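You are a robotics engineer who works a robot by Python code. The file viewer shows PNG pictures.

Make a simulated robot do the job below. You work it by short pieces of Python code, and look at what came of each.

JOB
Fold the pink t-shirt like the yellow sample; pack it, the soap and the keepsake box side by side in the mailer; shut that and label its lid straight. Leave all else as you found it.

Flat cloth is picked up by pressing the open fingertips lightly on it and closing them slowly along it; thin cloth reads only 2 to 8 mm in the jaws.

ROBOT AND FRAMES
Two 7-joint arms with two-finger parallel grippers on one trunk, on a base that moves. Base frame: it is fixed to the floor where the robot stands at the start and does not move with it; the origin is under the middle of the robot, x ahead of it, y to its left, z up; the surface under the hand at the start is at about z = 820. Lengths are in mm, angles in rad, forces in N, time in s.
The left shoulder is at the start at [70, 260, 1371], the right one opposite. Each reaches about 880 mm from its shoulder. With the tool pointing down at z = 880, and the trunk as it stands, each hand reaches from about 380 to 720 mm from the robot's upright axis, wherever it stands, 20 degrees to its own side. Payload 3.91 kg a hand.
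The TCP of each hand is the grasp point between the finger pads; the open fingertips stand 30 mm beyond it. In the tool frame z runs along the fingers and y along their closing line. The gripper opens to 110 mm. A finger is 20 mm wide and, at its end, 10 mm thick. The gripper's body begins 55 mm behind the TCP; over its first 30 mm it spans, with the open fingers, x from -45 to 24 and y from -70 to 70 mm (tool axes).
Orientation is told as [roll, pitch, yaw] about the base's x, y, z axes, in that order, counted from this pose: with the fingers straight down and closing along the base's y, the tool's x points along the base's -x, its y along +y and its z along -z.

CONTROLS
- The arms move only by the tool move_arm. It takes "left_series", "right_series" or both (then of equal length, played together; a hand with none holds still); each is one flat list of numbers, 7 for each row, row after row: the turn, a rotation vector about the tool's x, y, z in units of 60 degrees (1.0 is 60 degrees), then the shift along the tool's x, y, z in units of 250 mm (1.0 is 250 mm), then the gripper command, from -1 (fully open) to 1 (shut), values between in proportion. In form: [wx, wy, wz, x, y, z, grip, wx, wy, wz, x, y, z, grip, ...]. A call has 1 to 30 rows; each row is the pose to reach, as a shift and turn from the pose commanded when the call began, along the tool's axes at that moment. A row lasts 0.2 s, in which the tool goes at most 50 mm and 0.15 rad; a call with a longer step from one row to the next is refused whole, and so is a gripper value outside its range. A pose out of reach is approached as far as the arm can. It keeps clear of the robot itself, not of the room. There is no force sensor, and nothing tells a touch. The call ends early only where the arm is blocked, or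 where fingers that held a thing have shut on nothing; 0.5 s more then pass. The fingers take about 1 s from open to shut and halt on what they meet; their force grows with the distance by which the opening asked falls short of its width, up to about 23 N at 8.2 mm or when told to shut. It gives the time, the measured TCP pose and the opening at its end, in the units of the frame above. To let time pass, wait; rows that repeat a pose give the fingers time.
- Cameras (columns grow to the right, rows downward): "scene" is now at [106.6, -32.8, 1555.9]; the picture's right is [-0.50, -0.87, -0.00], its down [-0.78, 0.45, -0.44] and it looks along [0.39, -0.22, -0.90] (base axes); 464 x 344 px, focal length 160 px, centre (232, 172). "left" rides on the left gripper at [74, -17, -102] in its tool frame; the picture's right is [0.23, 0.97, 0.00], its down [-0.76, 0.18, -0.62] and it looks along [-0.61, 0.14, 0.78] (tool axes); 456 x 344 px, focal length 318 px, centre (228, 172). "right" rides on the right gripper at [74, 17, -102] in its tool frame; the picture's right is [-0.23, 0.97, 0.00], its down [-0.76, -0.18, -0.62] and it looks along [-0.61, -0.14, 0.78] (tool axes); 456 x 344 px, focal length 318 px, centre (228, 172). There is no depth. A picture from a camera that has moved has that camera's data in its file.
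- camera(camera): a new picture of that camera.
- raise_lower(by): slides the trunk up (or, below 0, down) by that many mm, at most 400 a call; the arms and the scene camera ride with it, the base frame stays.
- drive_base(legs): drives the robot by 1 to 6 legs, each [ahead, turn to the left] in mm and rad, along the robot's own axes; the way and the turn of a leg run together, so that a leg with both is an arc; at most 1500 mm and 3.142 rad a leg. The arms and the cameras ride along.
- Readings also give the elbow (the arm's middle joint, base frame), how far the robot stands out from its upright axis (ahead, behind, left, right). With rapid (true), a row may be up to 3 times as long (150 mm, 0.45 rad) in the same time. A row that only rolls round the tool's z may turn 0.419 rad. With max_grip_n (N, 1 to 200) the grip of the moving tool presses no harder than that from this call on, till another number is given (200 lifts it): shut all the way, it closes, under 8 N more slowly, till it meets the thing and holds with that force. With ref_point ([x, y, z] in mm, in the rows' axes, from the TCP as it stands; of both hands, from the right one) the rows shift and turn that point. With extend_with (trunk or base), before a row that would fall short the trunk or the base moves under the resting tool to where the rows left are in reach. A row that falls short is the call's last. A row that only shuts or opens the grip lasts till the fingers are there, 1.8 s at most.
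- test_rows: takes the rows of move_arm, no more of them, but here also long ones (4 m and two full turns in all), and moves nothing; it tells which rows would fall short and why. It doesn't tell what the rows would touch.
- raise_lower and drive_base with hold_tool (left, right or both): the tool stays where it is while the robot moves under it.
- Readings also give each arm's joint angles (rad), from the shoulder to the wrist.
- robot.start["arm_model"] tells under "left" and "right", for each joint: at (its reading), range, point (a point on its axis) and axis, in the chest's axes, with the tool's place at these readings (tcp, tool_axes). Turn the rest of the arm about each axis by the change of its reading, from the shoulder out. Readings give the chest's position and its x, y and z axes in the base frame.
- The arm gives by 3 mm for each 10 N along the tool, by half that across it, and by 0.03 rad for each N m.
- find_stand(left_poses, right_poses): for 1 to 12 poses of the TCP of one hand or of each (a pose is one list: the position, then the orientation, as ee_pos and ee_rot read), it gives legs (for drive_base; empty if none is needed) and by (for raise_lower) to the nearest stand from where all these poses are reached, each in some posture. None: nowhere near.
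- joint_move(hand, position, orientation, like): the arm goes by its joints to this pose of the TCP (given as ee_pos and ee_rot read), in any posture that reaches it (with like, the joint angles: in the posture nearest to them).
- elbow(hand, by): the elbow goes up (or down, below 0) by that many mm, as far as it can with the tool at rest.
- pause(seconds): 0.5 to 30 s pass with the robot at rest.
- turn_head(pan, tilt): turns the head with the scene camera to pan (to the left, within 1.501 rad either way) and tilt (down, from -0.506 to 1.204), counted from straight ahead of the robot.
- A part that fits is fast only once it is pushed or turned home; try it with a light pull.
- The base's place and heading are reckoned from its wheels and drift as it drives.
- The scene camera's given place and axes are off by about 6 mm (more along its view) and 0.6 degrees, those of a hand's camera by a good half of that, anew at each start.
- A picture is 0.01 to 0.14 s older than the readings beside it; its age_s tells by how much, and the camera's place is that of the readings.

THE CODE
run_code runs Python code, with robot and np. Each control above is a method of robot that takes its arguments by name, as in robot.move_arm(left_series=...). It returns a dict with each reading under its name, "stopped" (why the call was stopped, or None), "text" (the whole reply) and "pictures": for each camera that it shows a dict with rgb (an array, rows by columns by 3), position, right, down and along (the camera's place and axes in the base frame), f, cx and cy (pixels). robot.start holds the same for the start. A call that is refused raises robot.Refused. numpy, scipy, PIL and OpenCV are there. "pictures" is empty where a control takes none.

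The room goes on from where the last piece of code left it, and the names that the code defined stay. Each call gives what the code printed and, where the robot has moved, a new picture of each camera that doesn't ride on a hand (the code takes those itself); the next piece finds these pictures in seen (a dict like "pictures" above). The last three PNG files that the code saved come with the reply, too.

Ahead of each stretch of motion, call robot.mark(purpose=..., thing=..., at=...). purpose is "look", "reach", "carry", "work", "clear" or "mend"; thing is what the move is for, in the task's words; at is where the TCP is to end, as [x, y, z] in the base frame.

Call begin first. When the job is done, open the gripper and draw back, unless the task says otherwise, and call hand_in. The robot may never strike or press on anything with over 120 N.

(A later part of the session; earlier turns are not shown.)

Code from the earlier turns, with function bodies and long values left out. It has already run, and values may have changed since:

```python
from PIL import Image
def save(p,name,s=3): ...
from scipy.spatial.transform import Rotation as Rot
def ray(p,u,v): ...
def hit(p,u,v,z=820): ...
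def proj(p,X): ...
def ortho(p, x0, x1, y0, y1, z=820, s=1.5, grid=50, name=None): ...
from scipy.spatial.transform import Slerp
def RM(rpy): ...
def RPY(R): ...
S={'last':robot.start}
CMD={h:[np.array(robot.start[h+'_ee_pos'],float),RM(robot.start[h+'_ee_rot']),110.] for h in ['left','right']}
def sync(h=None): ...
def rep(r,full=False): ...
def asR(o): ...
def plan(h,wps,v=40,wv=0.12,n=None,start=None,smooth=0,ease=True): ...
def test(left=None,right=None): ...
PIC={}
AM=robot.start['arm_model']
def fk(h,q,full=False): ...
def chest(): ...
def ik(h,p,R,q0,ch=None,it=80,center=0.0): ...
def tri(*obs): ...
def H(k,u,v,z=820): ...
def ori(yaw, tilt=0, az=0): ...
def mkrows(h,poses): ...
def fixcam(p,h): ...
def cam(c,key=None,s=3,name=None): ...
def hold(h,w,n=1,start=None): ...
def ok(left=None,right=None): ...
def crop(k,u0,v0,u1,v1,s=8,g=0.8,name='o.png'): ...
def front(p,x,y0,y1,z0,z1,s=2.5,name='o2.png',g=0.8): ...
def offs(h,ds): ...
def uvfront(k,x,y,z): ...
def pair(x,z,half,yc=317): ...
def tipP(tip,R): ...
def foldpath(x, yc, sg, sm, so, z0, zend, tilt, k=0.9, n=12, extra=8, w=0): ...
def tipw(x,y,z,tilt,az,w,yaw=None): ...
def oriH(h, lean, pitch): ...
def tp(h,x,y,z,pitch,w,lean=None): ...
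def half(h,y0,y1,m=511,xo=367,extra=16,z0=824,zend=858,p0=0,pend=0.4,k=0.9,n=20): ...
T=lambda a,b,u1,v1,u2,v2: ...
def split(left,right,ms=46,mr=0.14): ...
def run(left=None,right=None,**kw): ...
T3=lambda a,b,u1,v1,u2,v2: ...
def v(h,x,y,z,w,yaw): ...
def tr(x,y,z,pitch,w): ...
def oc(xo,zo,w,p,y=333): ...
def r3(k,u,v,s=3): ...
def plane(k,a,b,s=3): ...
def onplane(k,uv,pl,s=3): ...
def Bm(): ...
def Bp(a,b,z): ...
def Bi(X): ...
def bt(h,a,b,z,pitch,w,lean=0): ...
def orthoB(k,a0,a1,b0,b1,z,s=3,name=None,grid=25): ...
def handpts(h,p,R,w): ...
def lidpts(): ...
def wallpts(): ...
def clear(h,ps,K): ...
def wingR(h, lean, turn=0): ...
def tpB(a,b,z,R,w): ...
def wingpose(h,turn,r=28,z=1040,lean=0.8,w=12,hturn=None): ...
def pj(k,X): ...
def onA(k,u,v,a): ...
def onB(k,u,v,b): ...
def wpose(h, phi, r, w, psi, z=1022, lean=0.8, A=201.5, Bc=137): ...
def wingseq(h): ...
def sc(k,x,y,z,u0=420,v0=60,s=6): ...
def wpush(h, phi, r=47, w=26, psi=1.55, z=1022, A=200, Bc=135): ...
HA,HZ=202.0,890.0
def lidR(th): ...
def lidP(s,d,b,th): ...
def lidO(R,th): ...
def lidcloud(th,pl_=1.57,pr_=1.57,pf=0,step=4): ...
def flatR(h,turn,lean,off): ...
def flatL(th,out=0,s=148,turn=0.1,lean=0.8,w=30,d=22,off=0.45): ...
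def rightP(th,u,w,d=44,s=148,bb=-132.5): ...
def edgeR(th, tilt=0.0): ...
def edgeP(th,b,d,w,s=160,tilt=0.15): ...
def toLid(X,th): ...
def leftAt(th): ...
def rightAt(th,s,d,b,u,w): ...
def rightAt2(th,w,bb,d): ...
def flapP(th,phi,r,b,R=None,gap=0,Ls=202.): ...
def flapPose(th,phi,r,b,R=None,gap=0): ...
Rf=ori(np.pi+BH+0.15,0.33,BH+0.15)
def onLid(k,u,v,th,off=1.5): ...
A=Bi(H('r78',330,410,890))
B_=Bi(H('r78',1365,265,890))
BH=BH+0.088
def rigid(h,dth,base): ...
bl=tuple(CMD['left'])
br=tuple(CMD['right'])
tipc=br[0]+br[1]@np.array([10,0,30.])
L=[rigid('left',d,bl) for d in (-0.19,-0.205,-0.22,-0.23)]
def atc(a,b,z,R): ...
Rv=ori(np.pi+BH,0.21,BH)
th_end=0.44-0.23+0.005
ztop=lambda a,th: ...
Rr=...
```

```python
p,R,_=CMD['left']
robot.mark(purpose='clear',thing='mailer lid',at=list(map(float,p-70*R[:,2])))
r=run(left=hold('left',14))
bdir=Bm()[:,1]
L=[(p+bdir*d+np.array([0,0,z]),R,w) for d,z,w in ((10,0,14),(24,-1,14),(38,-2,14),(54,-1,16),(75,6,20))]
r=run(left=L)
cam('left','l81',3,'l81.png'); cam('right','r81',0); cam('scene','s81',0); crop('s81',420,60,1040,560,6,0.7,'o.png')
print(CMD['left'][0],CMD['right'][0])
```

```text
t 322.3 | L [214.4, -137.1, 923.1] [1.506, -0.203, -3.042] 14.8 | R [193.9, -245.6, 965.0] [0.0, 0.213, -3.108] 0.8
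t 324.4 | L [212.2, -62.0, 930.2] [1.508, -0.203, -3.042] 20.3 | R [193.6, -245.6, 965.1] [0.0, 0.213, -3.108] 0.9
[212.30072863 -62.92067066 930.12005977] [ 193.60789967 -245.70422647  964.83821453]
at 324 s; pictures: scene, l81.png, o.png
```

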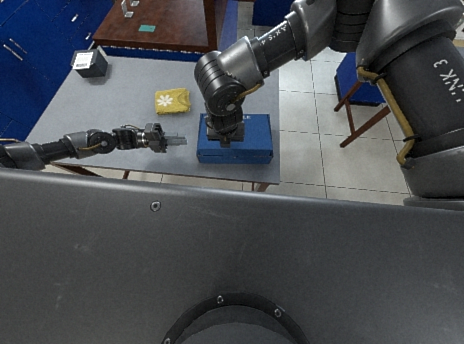

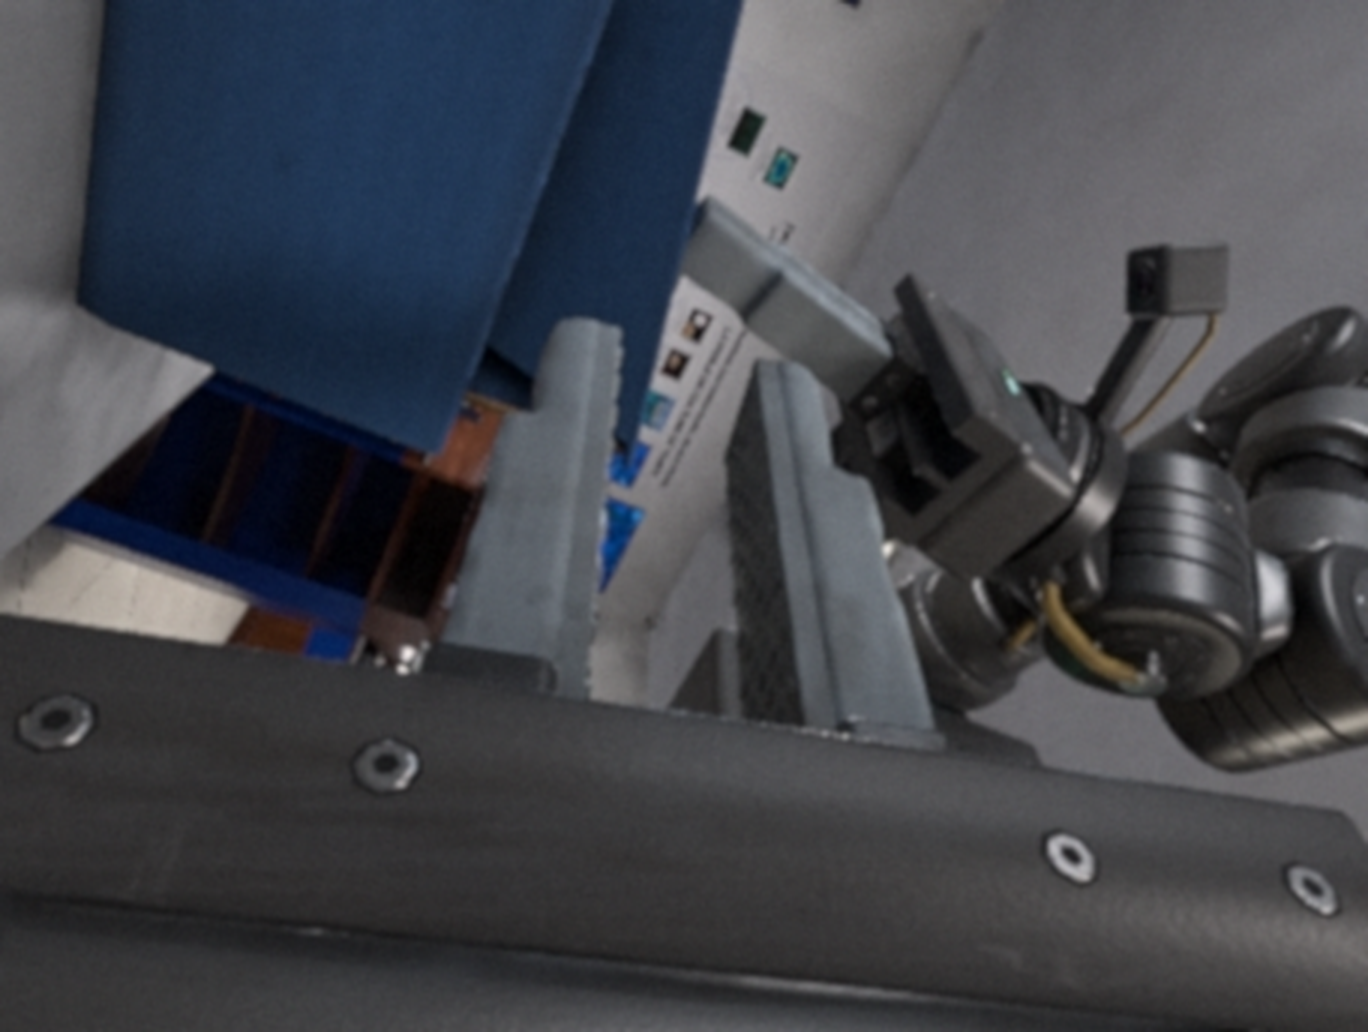

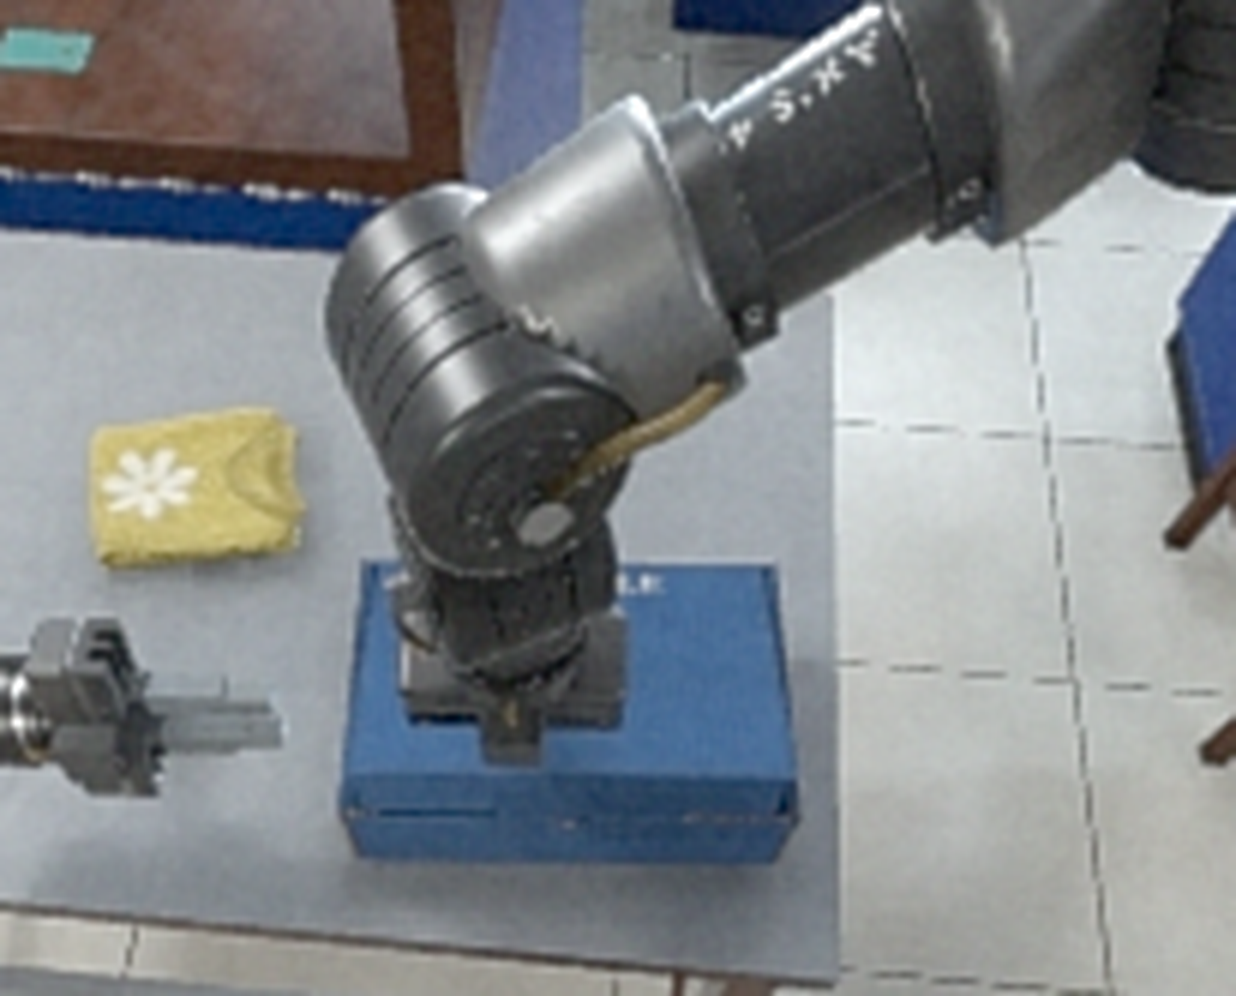

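```python
Rr=[tpB(a,25,z,ori(np.pi+BH,l,BH),0) for a,z,l in ((27.5,929,0.18),(26,919,0.14),(25,909,0.1),(24.5,901,0.06),(24.3,896,0.03),(24.2,893,0.0))]
robot.mark(purpose='work',thing='mailer lid',at=list(map(float,Rr[-1][0])))
r=run(right=Rr)
cam('left','l82',3,'l82.png'); cam('right','r82',3,'r82.png'); cam('scene','s82',0); crop('s82',420,60,1040,560,6,0.7,'o.png')
print(CMD['right'][0])
```

```text
t 326.0 | L [211.4, -62.1, 931.1] [1.508, -0.203, -3.042] 20.3 | R [196.1, -245.4, 923.8] [0.002, 0.0, -3.109] 0.8
[ 196.06051771 -245.62817095  923.        ]
at 326 s; pictures: scene, l82.png, r82.png, o.png
```

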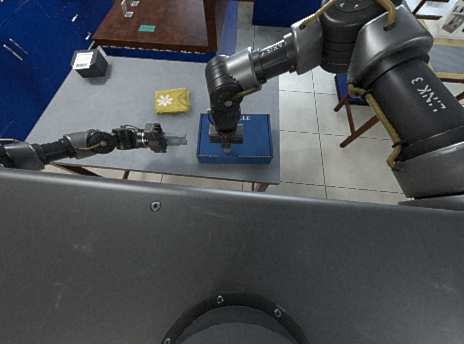

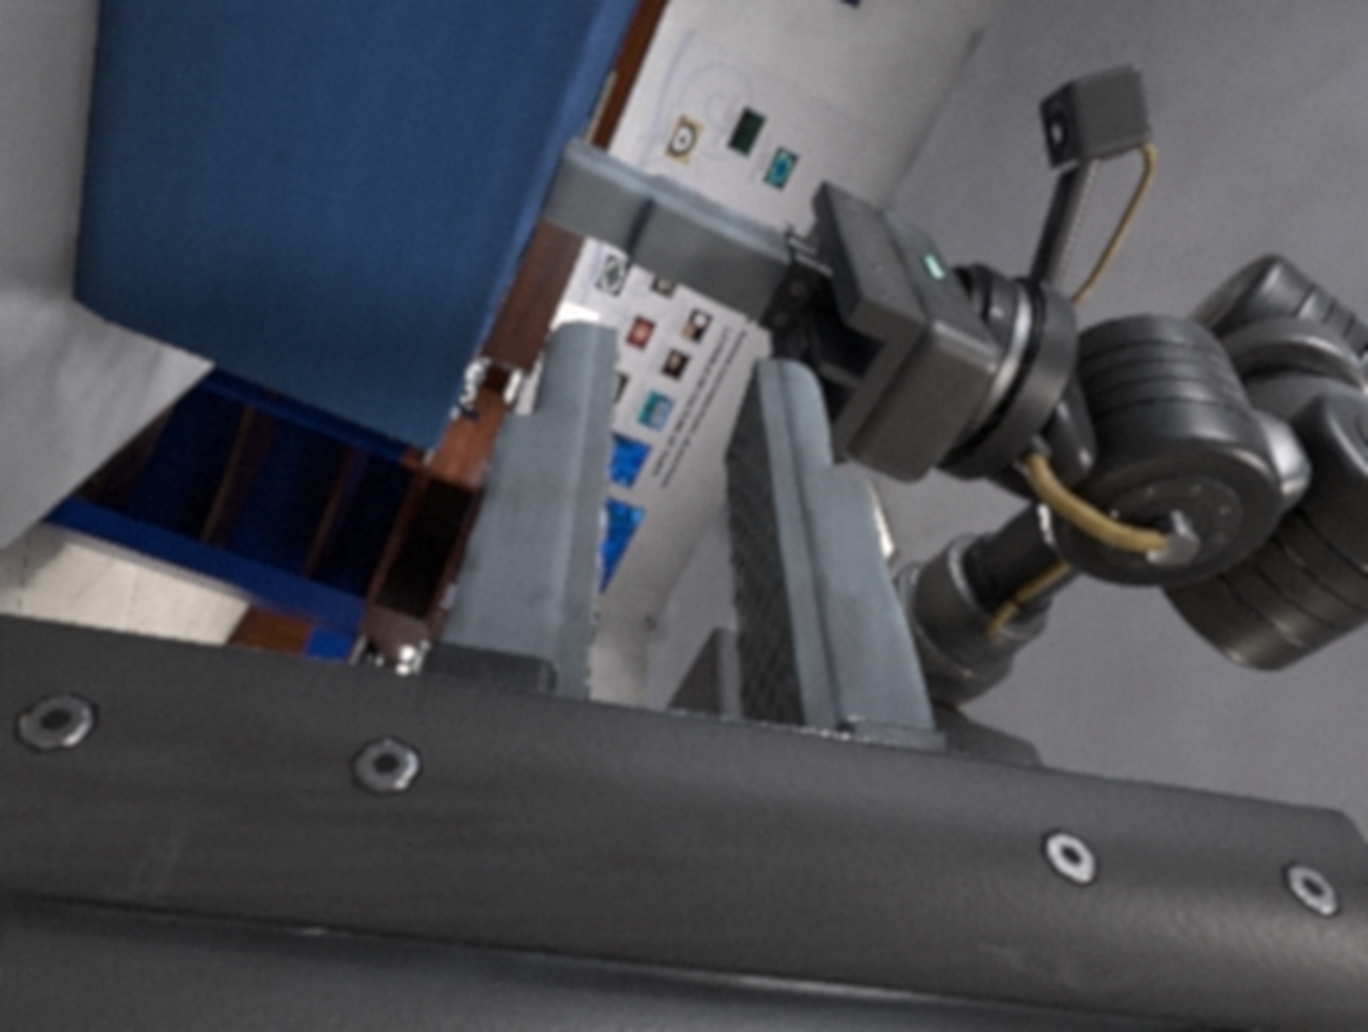

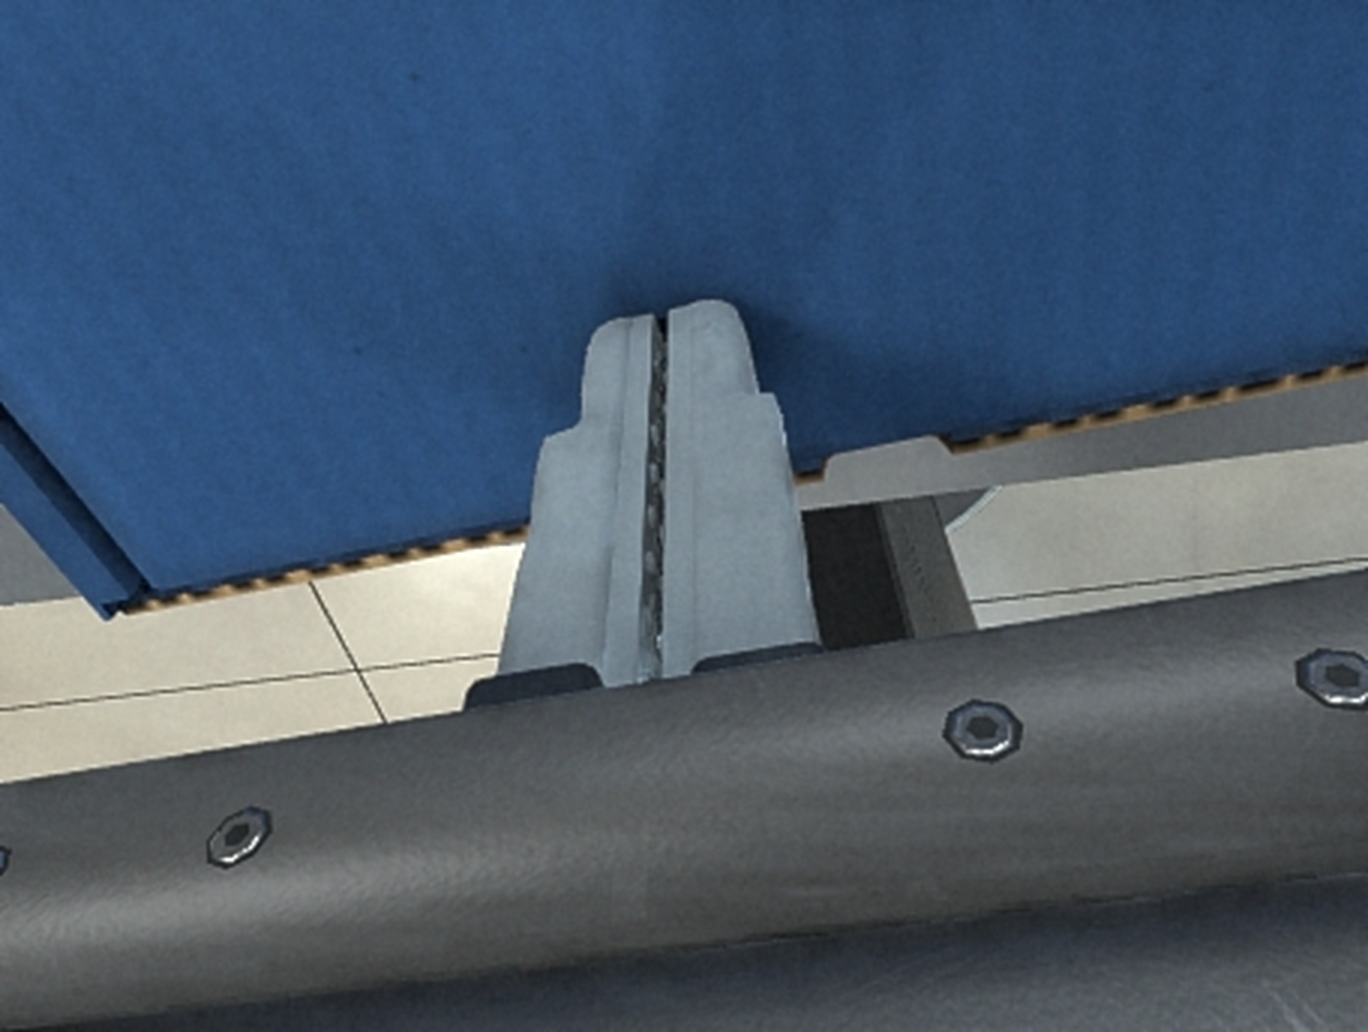

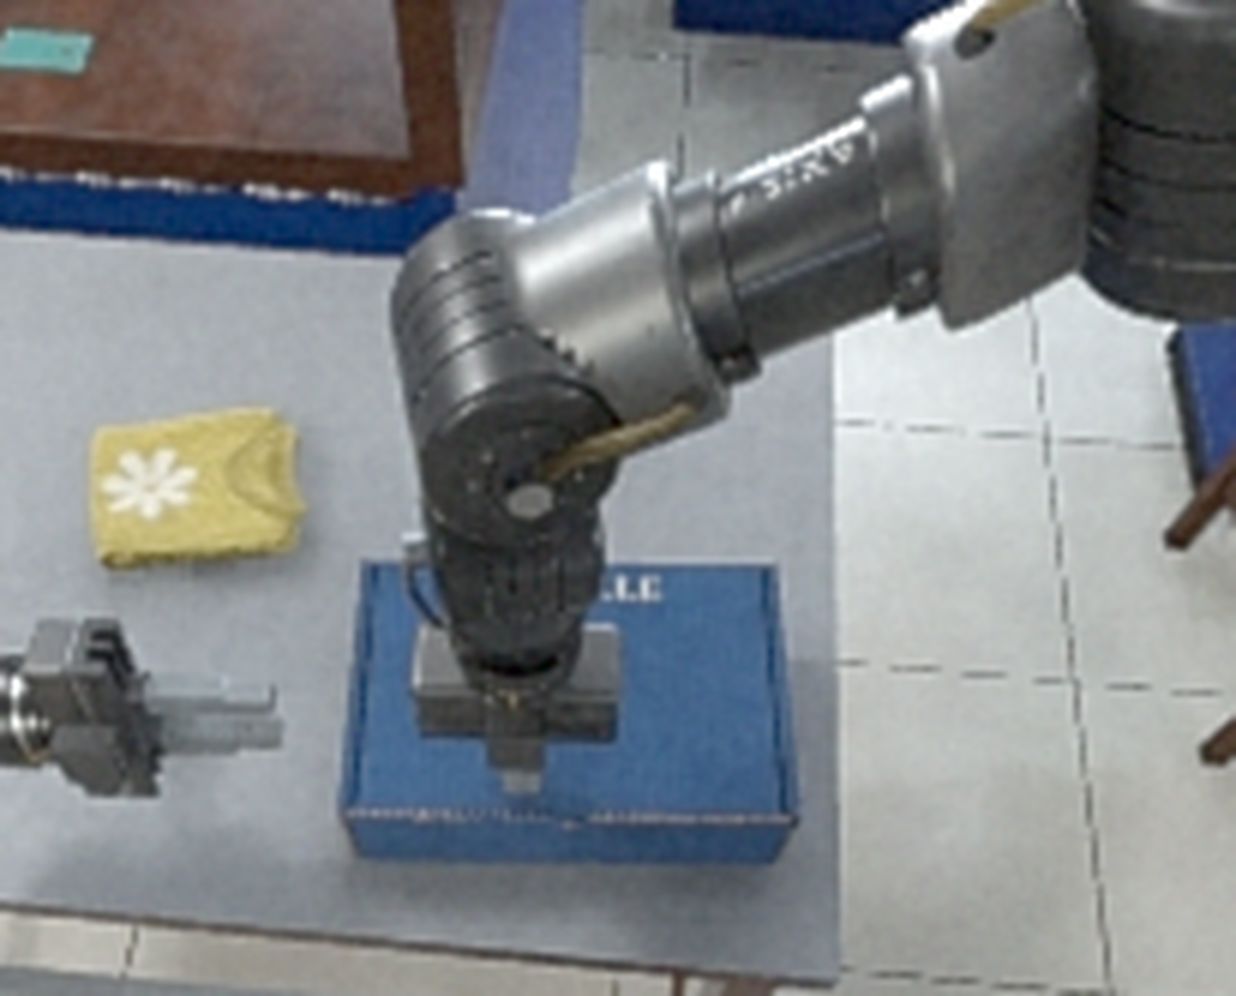

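```python
r=run(right=offs('right',[(0,0,-2.2),(0,0,-4)]))
cam('left','l83',0); crop('l83',330,0,780,510,7,0.7,'o2.png'); print(CMD['right'][0]); crop('l82',330,0,780,510,7,0.7,'o1.png')
Image.fromarray(np.hstack([np.array(Image.open('o1.png')),np.array(Image.open('o2.png'))])).save('o.png')
```

```text
t 326.6 | L [210.9, -62.3, 931.4] [1.508, -0.203, -3.042] 20.3 | R [195.9, -245.4, 922.0] [0.002, 0.005, -3.108] 0.8
[ 196.06051771 -245.62817095  919.        ]
at 327 s; pictures: scene, o2.png, o1.png
```

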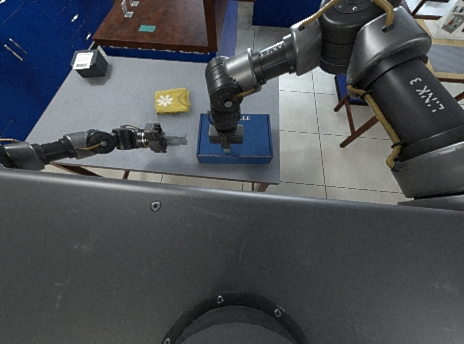

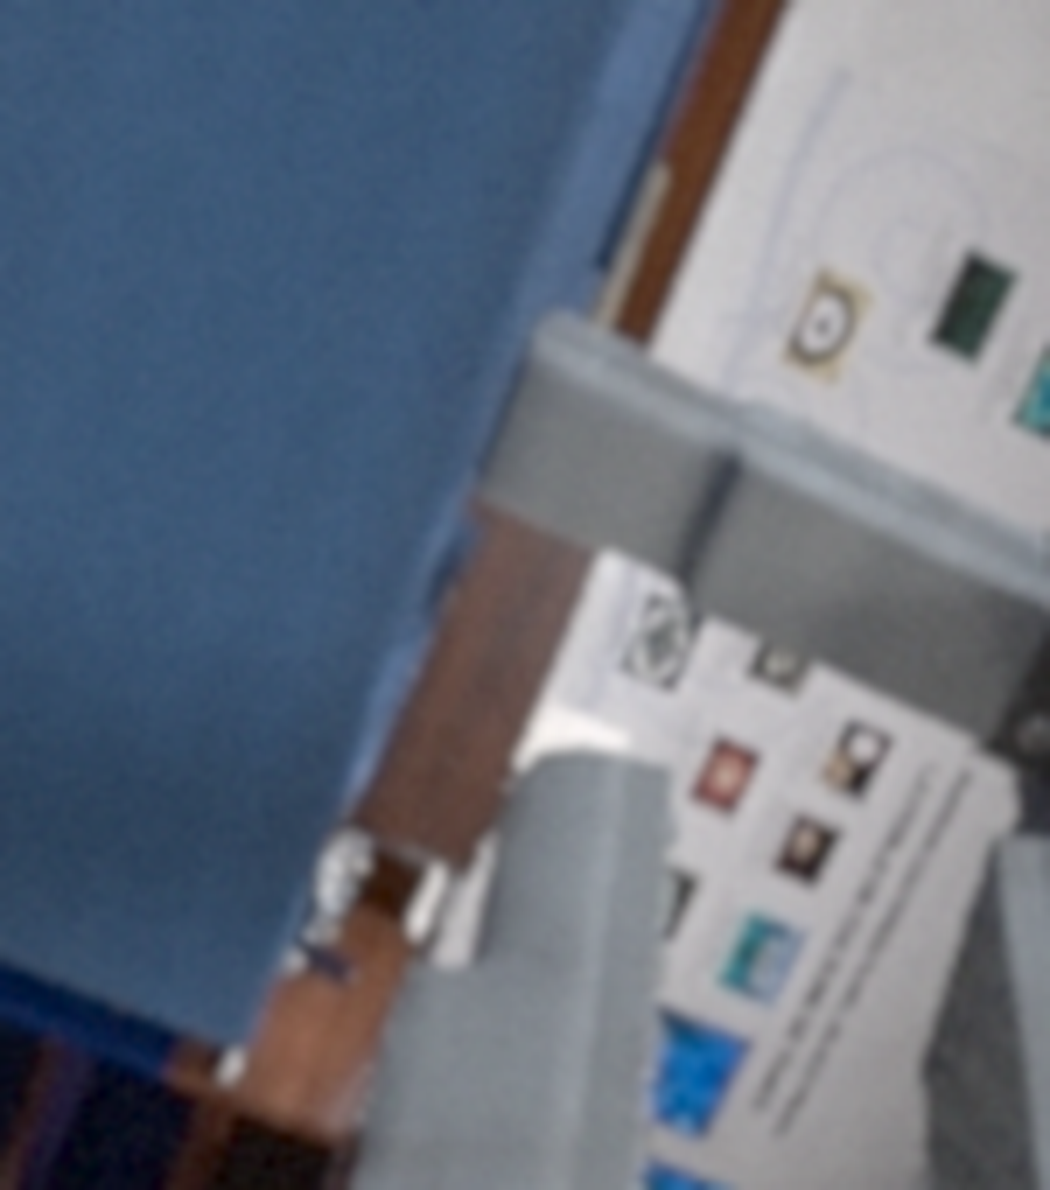

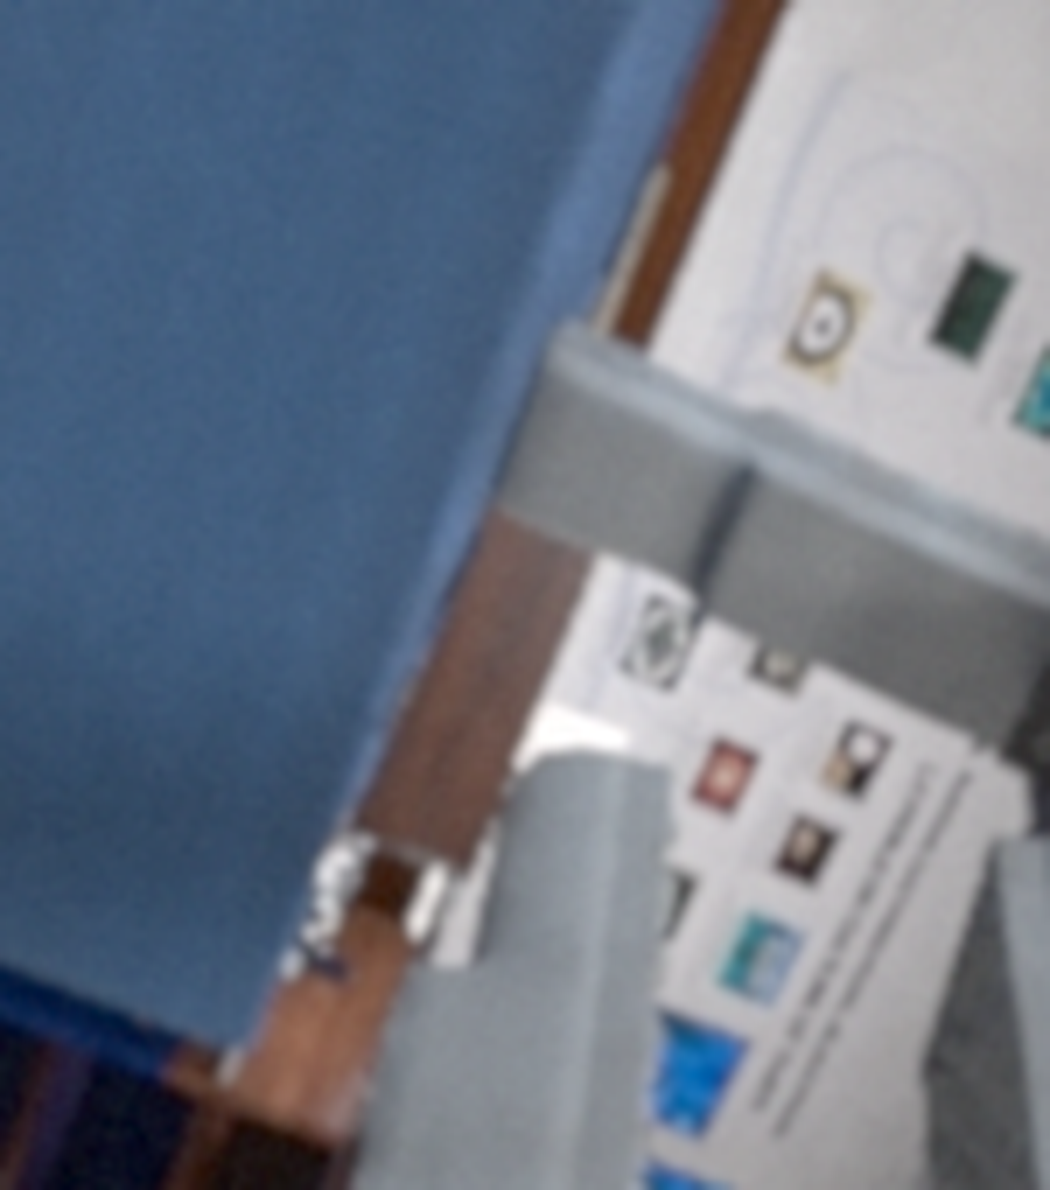

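```python
# average several scene pictures of the dispenser
ims=[robot.camera(camera='scene')['pictures']['scene']['rgb'].astype(float) for _ in range(6)]
p=cam('scene','s83',0); p['rgb']=np.mean(ims,0).astype(np.uint8)
crop('s83',180,110,370,270,18,0.8,'o.png')
print([k for k in PIC if k.startswith('s')])
for k in PIC:
    if k.startswith('s'): print(k,PIC[k]['position'].round(0),pj(k,[720,540,900]),end=' | ')
```

```text
['s0', 's1', 's2', 's3', 's9', 's10', 's11', 's12', 's13', 's15', 's16', 's17', 's18', 's19', 's20', 's21', 's24', 's25', 's26', 's27', 's31', 's32', 's35', 's36', 's41', 's42', 's47', 's50', 's51', 's52', 's53', 's54', 's55', 's56', 's58', 's62', 's63', 's64', 's65', 's66', 's68', 's69', 's70', 's71', 's72', 's73', 's74', 's75', 's76', 's77', 's78', 's79', 's80', 's81', 's82', 's83']
s0 [ 107.  -33. 1556.] [146. 566.] | s1 [ 108.    5. 1550.] [430. 302.] | s2 [-152.    6. 1550.] [470. 200.] | s3 [ -85.  292. 1550.] [581. 240.] | s9 [ -23.  288. 1450.] [560. 211.] | s10 [ -23.  288. 1450.] [560. 211.] | s11 [ -23.  288. 1450.] [560. 212.] | s12 [ -24.  288. 1450.] [560. 212.] | s13 [ -23.  288. 1450.] [560. 212.] | s15 [ -23.  288. 1450.] [560. 211.] | s16 [ -23.  288. 1450.] [560. 211.] | s17 [ -23.  288. 1449.] [560. 211.] | s18 [ -23.  288. 1448.] [560. 211.] | s19 [ -23.  288. 1450.] [560. 211.] | s20 [ -23.  288. 1450.] [560. 211.] | s21 [ -23.  288. 1450.] [560. 212.] | s24 [ -23.  288. 1450.] [560. 212.] | s25 [ -23.  288. 1449.] [560. 211.] | s26 [ -23.  288. 1449.] [560. 211.] | s27 [ -23.  288. 1450.] [560. 212.] | s31 [ -23.  301. 1450.] [626. 203.] | s32 [ -23.  301. 1451.] [626. 204.] | s35 [ -23.  301. 1454.] [626. 206.] | s36 [ -23.  301. 1454.] [626. 206.] | s41 [ -23.  301. 1454.] [626. 206.] | s42 [ -23.  301. 1455.] [626. 206.] | s47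 [ -23.  301. 1454.] [626. 206.] | s50 [ -23.  301. 1455.] [626. 206.] | s51 [ -23.  301. 1455.] [626. 206.] | s52 [-109. -281. 1454.] [255. 164.] | s53 [-109. -281. 1455.] [255. 165.] | s54 [-109. -281. 1452.] [253. 163.] | s55 [-109. -280. 1453.] [254. 164.] | s56 [-109. -280. 1453.] [254. 164.] | s58 [-110. -281. 1455.] [255. 165.] | s62 [-109. -281. 1455.] [255. 165.] | s63 [-109. -281. 1454.] [254. 164.] | s64 [-109. -281. 1453.] [254. 164.] | s65 [-109. -281. 1454.] [255. 164.] | s66 [-109. -281. 1455.] [255. 165.] | s68 [-109. -281. 1454.] [255. 164.] | s69 [-109. -281. 1454.] [255. 164.] | s70 [-109. -281. 1454.] [254. 164.] | s71 [-111. -282. 1453.] [255. 164.] | s72 [-111. -281. 1455.] [256. 165.] | s73 [-110. -280. 1455.] [255. 164.] | s74 [-109. -281. 1455.] [255. 165.] | s75 [-109. -280. 1454.] [255. 164.] | s76 [-109. -281. 1455.] [255. 165.] | s77 [-109. -280. 1454.] [255. 164.] | s78 [-109. -281. 1455.] [255. 164.] | s79 [-109. -280. 1455.] [255. 164.] | s80 [-109. -280. 1454.] [255. 164.] | s81 [-109. -280. 1454.] [255. 164.] | s82 [-109. -280. 1454.] [254. 164.] | s83 [-110. -281. 1454.] [255. 164.] |
at 327 s; pictures: o.png
```

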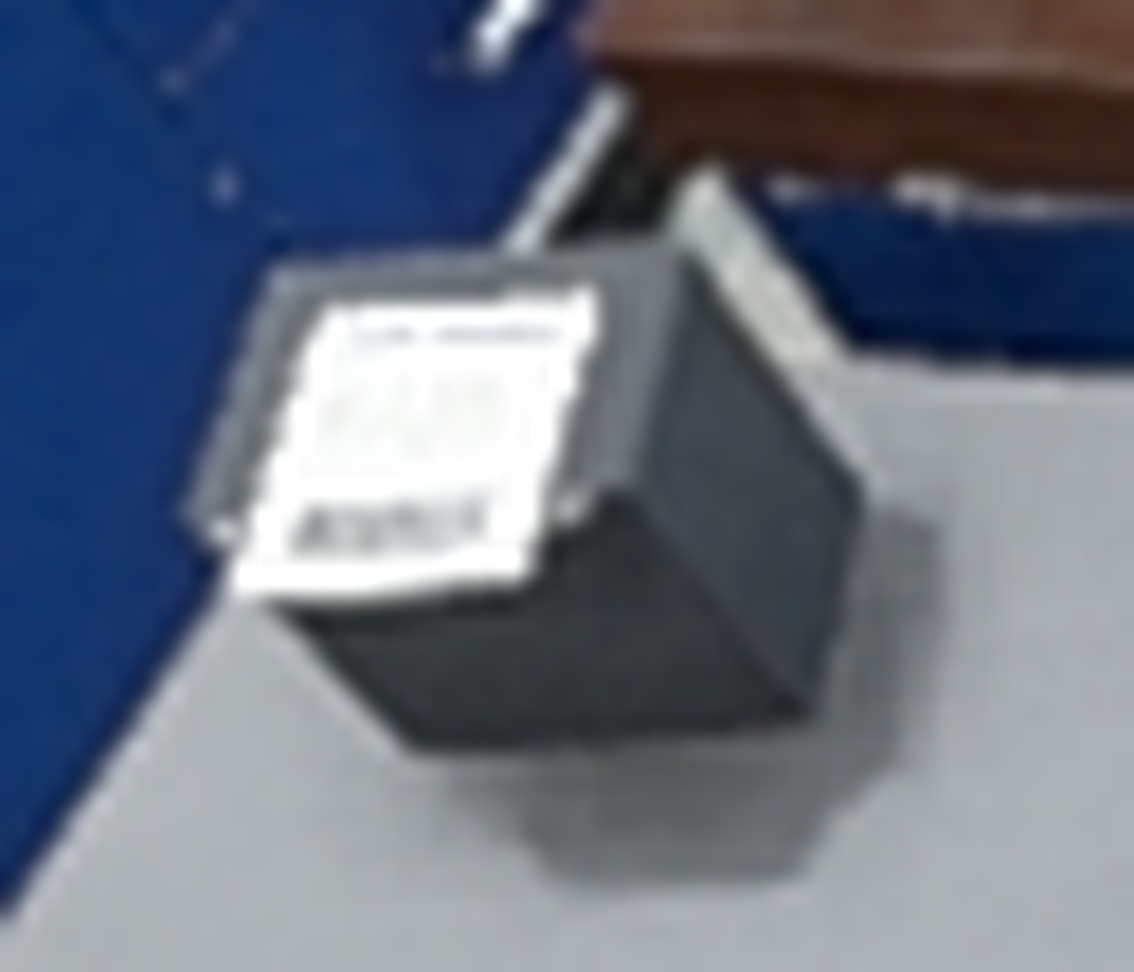

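```python
ims=[]
for k,(u,v) in (('s3',(581,240)),('s50',(626,206)),('s0',(146,566)),('s1',(430,302))):
    u0=(u-90)//3*3; v0=(v-60)//3*3
    crop(k,u0,v0,u0+180,v0+150,11,0.8,'t.png'); ims.append(np.array(Image.open('t.png'))); print(k,u0,v0)
Image.fromarray(np.vstack([np.hstack(ims[:2]),np.hstack(ims[2:])])).save('o.png')
def c83(x,y): return (180+x/6,108+y/6)
print('base corners',[H('s83',*c83(*q),821) for q in [(410,752),(810,718),(865,492)]])
for z in (900,920,940): print(z,[H('s83',*c83(*q),z) for q in [(185,520),(630,490),(685,235),(275,265)]],[H('s83',*c83(*q),z) for q in [(228,590),(530,578),(598,285),(325,303)]])
```

```text
s3 489 180
s50 534 144
s0 54 504
s1 339 240
base corners [array([649.9, 593.7, 821. ]), array([671.5, 475.9, 821. ]), array([773.1, 493.7, 821. ])]
900 [array([640.5, 584. , 900. ]), array([659.9, 463.7, 900. ]), array([769.3, 488.4, 900. ]), array([749. , 604.1, 900. ])] [array([613.6, 560. , 900. ]), array([623.2, 478.2, 900. ]), array([745.7, 505.7, 900. ]), array([733.2, 582.5, 900. ])]
920 [array([613.4, 552.8, 920. ]), array([632.1, 436.8, 920. ]), array([737.6, 460.6, 920. ]), array([718. , 572.2, 920. ])] [array([587.5, 529.7, 920. ]), array([596.7, 450.8, 920. ]), array([714.8, 477.3, 920. ]), array([702.8, 551.3, 920. ])]
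940 [array([586.4, 521.6, 940. ]), array([604.3, 410. , 940. ]), array([705.9, 432.9, 940. ]), array([687. , 540.3, 940. ])] [array([561.4, 499.3, 940. ]), array([570.3, 423.4, 940. ]), array([684. , 448.9, 940. ]), array([672.4, 520.2, 940. ])]
at 327 s; pictures: t.png, o.png
```

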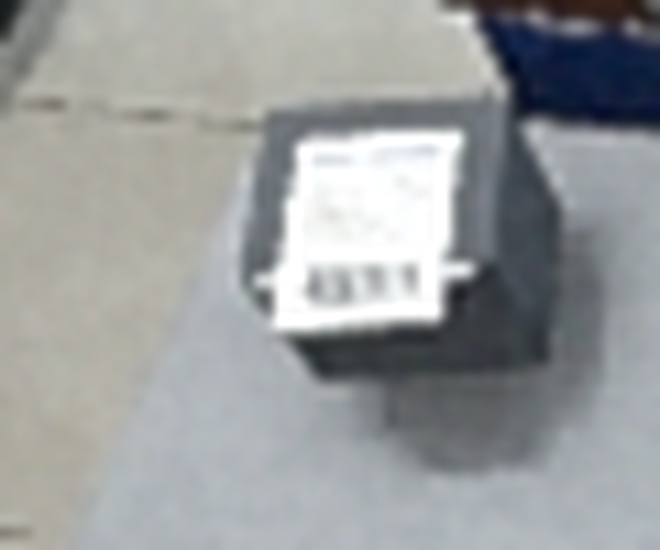

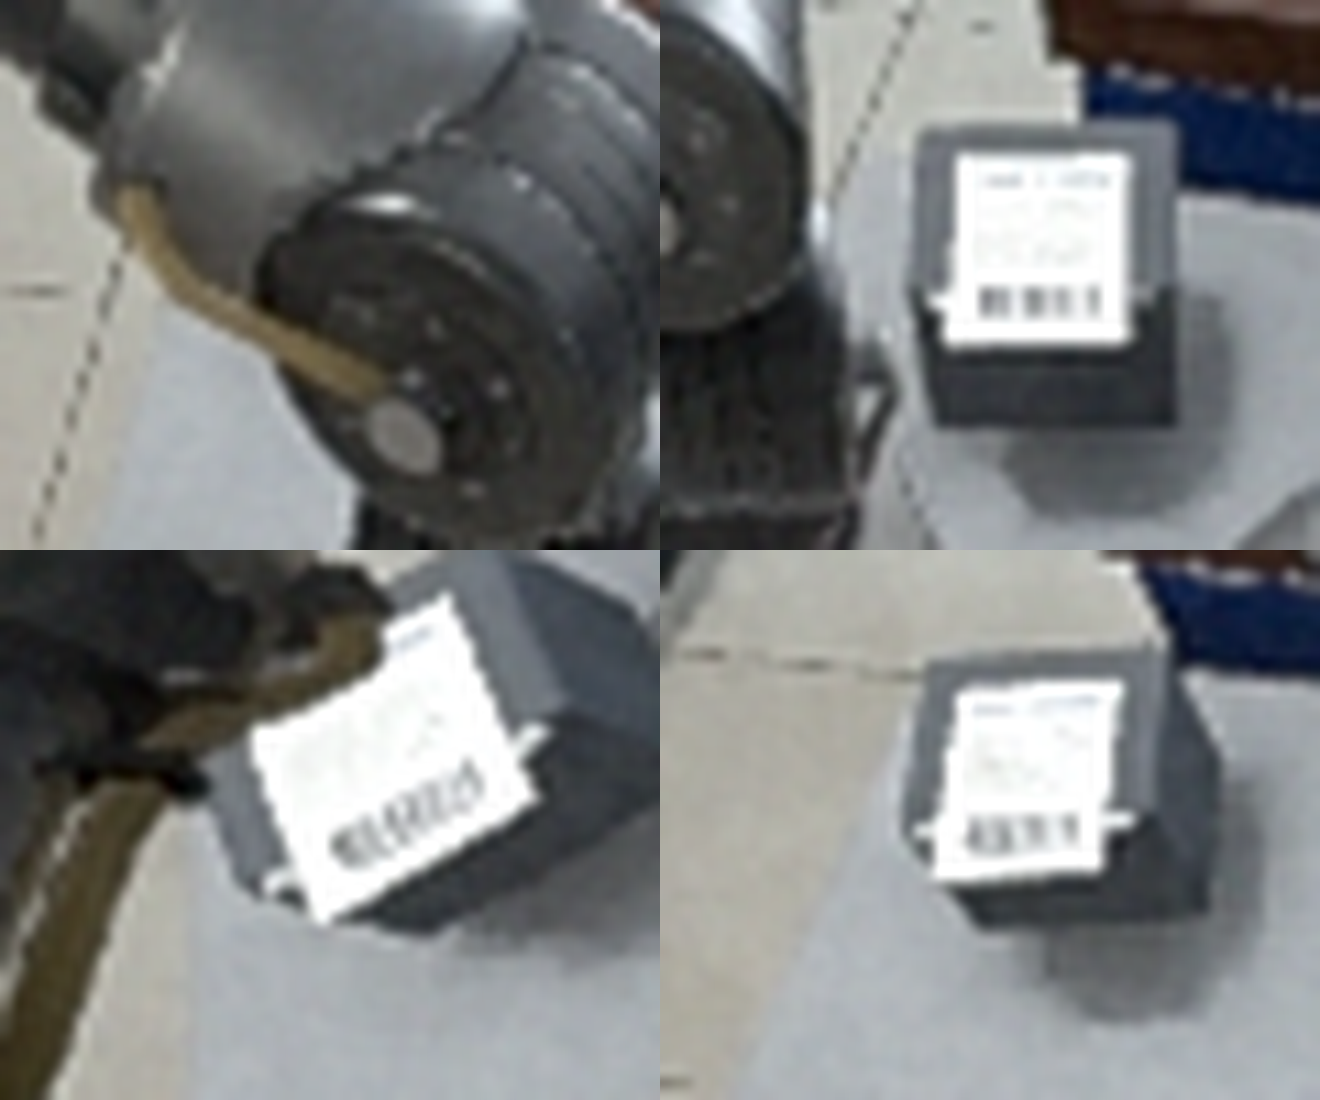

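```python
def labR(az,pitch,camleft=True):
    z=np.array([np.cos(az)*np.cos(pitch),np.sin(az)*np.cos(pitch),-np.sin(pitch)])
    x=np.array([-np.sin(az),np.cos(az),0.])*(1 if camleft else -1); y=np.cross(z,x)
    return np.stack([x,y,z],1)
def chs(x,y,hd,z=1275): return (np.array([x-3.5,y-3,z]),Rot.from_rotvec([0,0,hd]).as_matrix())
def margin(h,q):
    rg=np.array(AM[h]['range']); return np.minimum(q-rg[:,0],rg[:,1]-q).round(2)
qL=np.array(S['last']['left_joint angles']); qR=np.array(S['last']['right_joint angles'])
def chk(h,tip,R,base,q0,tag=''):
    q,ep,er,el=ik(h,tipP(tip,R),R,q0,ch=chs(*base),center=0.05)
    print(tag,h,base,'err',round(ep,1),round(er,2),'q',q.round(2),'min margin',margin(h,q).min(),'elbow',el.round(0)); return q
tipD=[645,533,893]
for cl in (True,False):
    print('cam left' if cl else 'cam right')
    for base in [(-94,29,1.2,1275),(-70,90,1.2,1275),(-94,29,1.2,1175)]:
        chk('right',tipD,labR(0.19,0.35,cl),base,[1.4,0.5,-1.9,1.3,-0.8,0,1.5 if cl else -1.5],'pick')
    for base in [(-214,-279,-0.04,1275),(-300,-200,0,1275),(-214,-279,0.6,1275),(-250,-370,1.2,1275),(-214,-279,1.2,1275)]:
        chk('right',Bp(45,0,900),labR(BH,0.35,cl),base,[1.2,0.8,-1.9,2.2,-0.5,0,1.5 if cl else -1.5],'place')
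for base in [(-100,-60,0.2,1200),(-100,0,0.3,1275)]:
    chk('left',tipD,labR(0.19,0.35,True),base,qL,'pick')
for base in [(-214,-279,-0.04,1275),(-300,-300,-0.04,1275),(-214,-279,-0.6,1275)]:
    chk('left',Bp(45,0,900),labR(BH,0.35,True),base,qL,'place')
```

```text
cam left
pick right (-94, 29, 1.2, 1275) err 0.0 0.0 q [ 1.29  0.35 -2.03  0.71 -0.87 -0.99 -1.7 ] min margin 0.53 elbow [ 392.  283. 1160.]
pick right (-70, 90, 1.2, 1275) err 0.0 0.0 q [ 1.29  0.5  -1.94  1.08 -1.19 -1.21 -1.38] min margin 0.27 elbow [ 457.  309. 1168.]
pick right (-94, 29, 1.2, 1175) err 0.0 0.0 q [ 1.48  0.44 -1.97  0.96 -1.18 -1.04 -1.55] min margin 0.29 elbow [ 424.  275. 1131.]
place right (-214, -279, -0.04, 1275) err 0.0 0.0 q [-0.17 -0.19 -1.04  1.92  1.1  -0.36  1.05] min margin 0.21 elbow [-201. -444.  911.]
place right (-300, -200, 0, 1275) err 0.0 0.0 q [ 0.05  0.02 -0.93  1.95  1.06 -0.61  1.24] min margin 0.4 elbow [-197. -447.  898.]
place right (-214, -279, 0.6, 1275) err 0.0 0.0 q [-0.47 -0.18 -0.65  2.27  1.16 -0.14  1.02] min margin 0.22 elbow [-181. -467.  935.]
place right (-250, -370, 1.2, 1275) err 94.9 0.29 q [ 1.56 -0.38 -2.55  2.49 -1.45  0.18  0.96] min margin 0.02 elbow [  -8.  -24. 1245.]
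place right (-214, -279, 1.2, 1275) err 83.9 0.39 q [ 1.35 -0.38 -2.55  2.49 -1.45  0.25  1.16] min margin 0.02 elbow [  24.   54. 1175.]
cam right
pick right (-94, 29, 1.2, 1275) err 0.0 0.0 q [ 0.87  0.41 -1.17  0.8   0.69 -1.17 -0.42] min margin 0.77 elbow [ 388.  213. 1052.]
pick right (-70, 90, 1.2, 1275) err 0.0 0.0 q [ 0.82  0.57 -1.37  1.14  1.01 -1.38 -0.57] min margin 0.45 elbow [ 451.  224. 1050.]
pick right (-94, 29, 1.2, 1175) err 0.0 0.0 q [ 1.    0.58 -1.27  1.13  0.66 -1.44 -0.47] min margin 0.56 elbow [ 443.  197. 1003.]
place right (-214, -279, -0.04, 1275) err 0.0 0.0 q [-0.16 -0.18 -1.06  1.92  1.12 -0.37 -2.09] min margin 0.22 elbow [-196. -447.  910.]
place right (-300, -200, 0, 1275) err 0.0 0.0 q [ 0.06  0.03 -0.95  1.95  1.08 -0.62 -1.9 ] min margin 0.38 elbow [-193. -450.  898.]
place right (-214, -279, 0.6, 1275) err 0.0 0.0 q [-0.47 -0.18 -0.65  2.27  1.17 -0.14 -2.12] min margin 0.22 elbow [-181. -468.  935.]
place right (-250, -370, 1.2, 1275) err 94.8 0.29 q [ 1.56 -0.38 -2.55  2.49 -1.45  0.18 -2.18] min margin 0.02 elbow [  -8.  -24. 1245.]
place right (-214, -279, 1.2, 1275) err 83.9 0.39 q [ 1.35 -0.38 -2.55  2.49 -1.45  0.25 -1.98] min margin 0.02 elbow [  24.   54. 1175.]
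pick left (-100, -60, 0.2, 1200) err 0.0 0.0 q [ 0.99  0.65 -1.05  0.91 -0.1  -0.23 -0.39] min margin 0.88 elbow [ 141.  464. 1040.]
pick left (-100, 0, 0.3, 1275) err 0.0 0.0 q [ 0.97  0.33 -1.11  0.62  0.04 -0.13 -0.49] min margin 0.59 elbow [ 154.  450. 1079.]
place left (-214, -279, -0.04, 1275) err 0.0 0.0 q [-0.23 -0.19 -0.96  1.99  1.13 -0.31 -2.13] min margin 0.21 elbow [-206. -118.  913.]
place left (-300, -300, -0.04, 1275) err 0.0 0.0 q [ 0.01 -0.12 -0.88  1.88  1.13 -0.5  -2.  ] min margin 0.28 elbow [-202. -117.  903.]
place left (-214, -279, -0.6, 1275) err 0.0 0.0 q [-0.49 -0.19 -0.62  2.29  1.17 -0.12 -2.11] min margin 0.21 elbow [-189.  -94.  939.]
at 327 s; pictures: none, as the robot has not moved
```

```python
def toRobot(P,R,base):
    Q=Rot.from_rotvec([0,0,base[2]]).as_matrix(); return Q.T@(np.array(P,float)-np.array([base[0],base[1],0])),Q.T@R
def fromRobot(P,R,base):
    Q=Rot.from_rotvec([0,0,base[2]]).as_matrix(); return Q@np.array(P,float)+np.array([base[0],base[1],0]),Q@R
Bnow=(-214.2,-279.3,-0.04); Bpick=(-87,47,1.2); Bpl=(-300,-180,-0.15)
for cl in (True,False):
    Rp=labR(0.19,0.35,cl); Rq=labR(BH,0.35,cl)
    keys=[toRobot(CMD['right'][0]+[0,0,70],CMD['right'][1],Bnow),toRobot(tipP(np.array(tipD)+[-147,-28,80],Rp),Rp,Bpick),toRobot(tipP(tipD,Rp),Rp,Bpick),toRobot(tipP(np.array(tipD)+[-130,-25,70],Rp),Rp,Bpick),toRobot(tipP(Bp(30,0,980),Rq),Rq,Bpl),toRobot(tipP(Bp(45,0,900),Rq),Rq,Bpl)]
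    q=qR.copy(); print('camleft',cl)
    for A_,B_ in zip(keys[:-1],keys[1:]):
        worst=0;mm=9
        for u in np.linspace(0,1,13)[1:]:
            P=A_[0]+(B_[0]-A_[0])*u; R=Slerp([0,1],Rot.from_matrix([A_[1],B_[1]]))(u).as_matrix()
            q,ep,er,el=ik('right',P,R,q,ch=chs(0,0,0),center=0.01,it=30); worst=max(worst,ep+100*er); mm=min(mm,margin('right',q).min())
        print(q.round(2),round(worst,1),mm,el.round(0))
```

```text
camleft True
[ 1.66  0.09 -2.55  1.37 -1.44 -0.55 -0.65] 35.7 0.02 [ 445. -281. 1285.]
[ 1.35  0.32 -2.23  0.81 -1.04 -0.91 -1.39] 29.9 0.02 [ 420. -357. 1175.]
[ 1.62  0.11 -2.55  1.31 -1.45 -0.59 -0.68] 27.2 0.02 [ 445. -286. 1269.]
[ 1.76 -0.38 -2.55  2.03 -1.45 -1.17 -0.5 ] 53.8 0.02 [ 409. -106. 1316.]
[ 1.5  -0.38 -2.54  1.75 -1.45 -1.23 -0.67] 52.3 0.02 [ 408. -106. 1226.]
camleft False
[ 1.66  0.1  -2.54  1.37 -1.45 -0.56  2.48] 36.4 0.02 [ 445. -282. 1284.]
[ 1.34  0.33 -2.19  0.81 -1.04 -0.93  1.72] 30.5 0.02 [ 419. -361. 1174.]
[ 0.83  0.48 -0.87  1.49 -1.04 -1.98  0.94] 0.0 0.03 [ 337. -415. 1057.]
[ 0.99  0.24 -1.52  2.12 -1.01 -1.81  0.86] 0.0 0.03 [ 381. -324. 1072.]
[ 1.21  0.09 -2.03  1.88 -0.98 -1.71  1.35] 0.0 0.21 [ 417. -268. 1130.]
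at 327 s; pictures: none, as the robot has not moved
```

```python
Rp=labR(0.19,0.35,False); Rq=labR(BH,0.35,False)
keys=[toRobot(tipP(np.array(tipD)+[-147,-28,90],Rp),Rp,Bpick),toRobot(tipP(tipD,Rp),Rp,Bpick),toRobot(tipP(np.array(tipD)+[-130,-25,70],Rp),Rp,Bpick),toRobot(tipP(Bp(30,0,980),Rq),Rq,Bpl),toRobot(tipP(Bp(45,0,900),Rq),Rq,Bpl)]
q,ep,er,el=ik('right',*keys[0],[0.82,0.57,-1.37,1.14,0.9,-1.3,-0.57],ch=chs(0,0,0),center=0.03); qpre=q.copy(); print(q.round(2),ep,el.round(0))
for A_,B_ in zip(keys[:-1],keys[1:]):
    worst=0;mm=9
    for u in np.linspace(0,1,13)[1:]:
        P=A_[0]+(B_[0]-A_[0])*u; R=Slerp([0,1],Rot.from_matrix([A_[1],B_[1]]))(u).as_matrix()
        q,ep,er,el=ik('right',P,R,q,ch=chs(0,0,0),center=0.01,it=30); worst=max(worst,ep+100*er); mm=min(mm,margin('right',q).min())
    print(q.round(2),round(worst,1),mm,el.round(0))
c,A=chest()
qs,_,_,_=ik('right',CMD['right'][0]+[0,-20,90],CMD['right'][1],qR)
for u in np.linspace(0,1,11):
    P,R,pts,_=fk('right',qs+(qpre-qs)*u,True); P=A@P+c; R=A@R
    hp=handpts('right',P,R,20); print(round(u,1),P.round(0),'low',hp[:,2].min().round(0),'elbow',(A@pts[3]+c).round(0))
PP,RR_=fromRobot(*keys[0],Bnow); print(PP,RPY(RR_))
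```

```text
[ 1.14  0.61 -1.65  1.64  0.33 -1.98  0.14] 2.189996063431214e-07 [ 363. -453. 1135.]
[ 0.96  0.57 -1.44  1.04  0.26 -1.39  0.12] 0.0 0.08 [ 344. -440. 1087.]
[ 1.09  0.61 -1.61  1.58  0.26 -1.9   0.19] 0.0 0.11 [ 356. -455. 1123.]
[ 1.3   0.21 -1.99  2.14 -0.36 -1.77  0.69] 0.0 0.09 [ 426. -314. 1164.]
[ 1.29  0.07 -2.15  1.9  -0.7  -1.69  1.21] 0.0 0.24 [ 425. -264. 1152.]
0.0 [ 196. -266. 1009.] low 979.0 elbow [ 208. -487. 1357.]
0.1 [ 231. -229. 1004.] low 969.0 elbow [ 215. -515. 1334.]
0.2 [ 273. -205. 1011.] low 974.0 elbow [ 220. -542. 1309.]
0.3 [ 322. -200. 1025.] low 988.0 elbow [ 220. -569. 1284.]
0.4 [ 373. -219. 1041.] low 1005.0 elbow [ 217. -596. 1259.]
0.5 [ 419. -262. 1052.] low 1008.0 elbow [ 211. -622. 1235.]
0.6 [ 455. -327. 1057.] low 1005.0 elbow [ 201. -649. 1211.]
0.7 [ 473. -407. 1052.] low 998.0 elbow [ 188. -674. 1189.]
0.8 [ 469. -495. 1038.] low 985.0 elbow [ 171. -699. 1168.]
0.9 [ 443. -582. 1017.] low 968.0 elbow [ 152. -723. 1150.]
1.0 [ 395. -659.  994.] low 947.0 elbow [ 131. -746. 1135.]
[ 394.95275819 -659.38193015  993.28693422] [-1.22079633  0.          0.52079633]
at 327 s; pictures: none, as the robot has not moved
```

```python
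def family(h,P,R,ch,q0):
    out=[]
    for j3 in np.arange(-2.2,0.3,0.25):
        best=None
        for j5 in (-0.8,0.8):
            s=np.array(q0,float); s[2]=j3; s[0]=0.25-0.55*j3-0.2; s[4]=j5
            q,ep,er,el=ik(h,P,R,s,ch=ch,it=40)
            if ep<1 and er<0.01: out.append((round(float(margin(h,q).min()),2),q.round(2),el.round(0)))
    out.sort(key=lambda t:-t[0]); return out[:2]
for k in keys: 
    for f in family('right',*k,chs(0,0,0),[0.8,0.5,-1.1,1.3,0.8,-1.2,-0.5]): print(f)
    print()
```

```text
(0.03, array([ 0.93,  0.58, -1.18,  1.64, -0.39, -1.98,  0.51]), array([ 341., -445., 1086.]))
(0.03, array([ 0.94,  0.58, -1.19,  1.64, -0.36, -1.98,  0.5 ]), array([ 341., -446., 1088.]))

(0.72, array([ 0.85,  0.48, -1.26,  0.94,  0.75, -1.27, -0.42]), array([ 336., -410., 1052.]))
(0.71, array([ 0.87,  0.49, -1.3 ,  0.96,  0.68, -1.3 , -0.34]), array([ 337., -416., 1058.]))

(0.11, array([ 0.95,  0.59, -1.25,  1.57, -0.34, -1.9 ,  0.54]), array([ 341., -450., 1092.]))
(0.11, array([ 0.96,  0.6 , -1.28,  1.58, -0.3 , -1.9 ,  0.51]), array([ 342., -451., 1094.]))

(0.28, array([ 0.11, -0.12, -0.96,  2.12,  1.17, -0.78, -2.25]), array([ 126., -192.,  907.]))
(0.24, array([ 1.27,  0.22, -1.94,  2.14, -0.43, -1.77,  0.71]), array([ 422., -317., 1155.]))

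(0.43, array([ 0.13,  0.03, -1.01,  1.88,  0.96, -0.67, -1.79]), array([ 131., -248.,  901.]))
(0.42, array([ 0.2 ,  0.07, -1.12,  1.87,  1.05, -0.7 , -1.75]), array([ 154., -263.,  906.]))
at 327 s; pictures: none, as the robot has not moved
```

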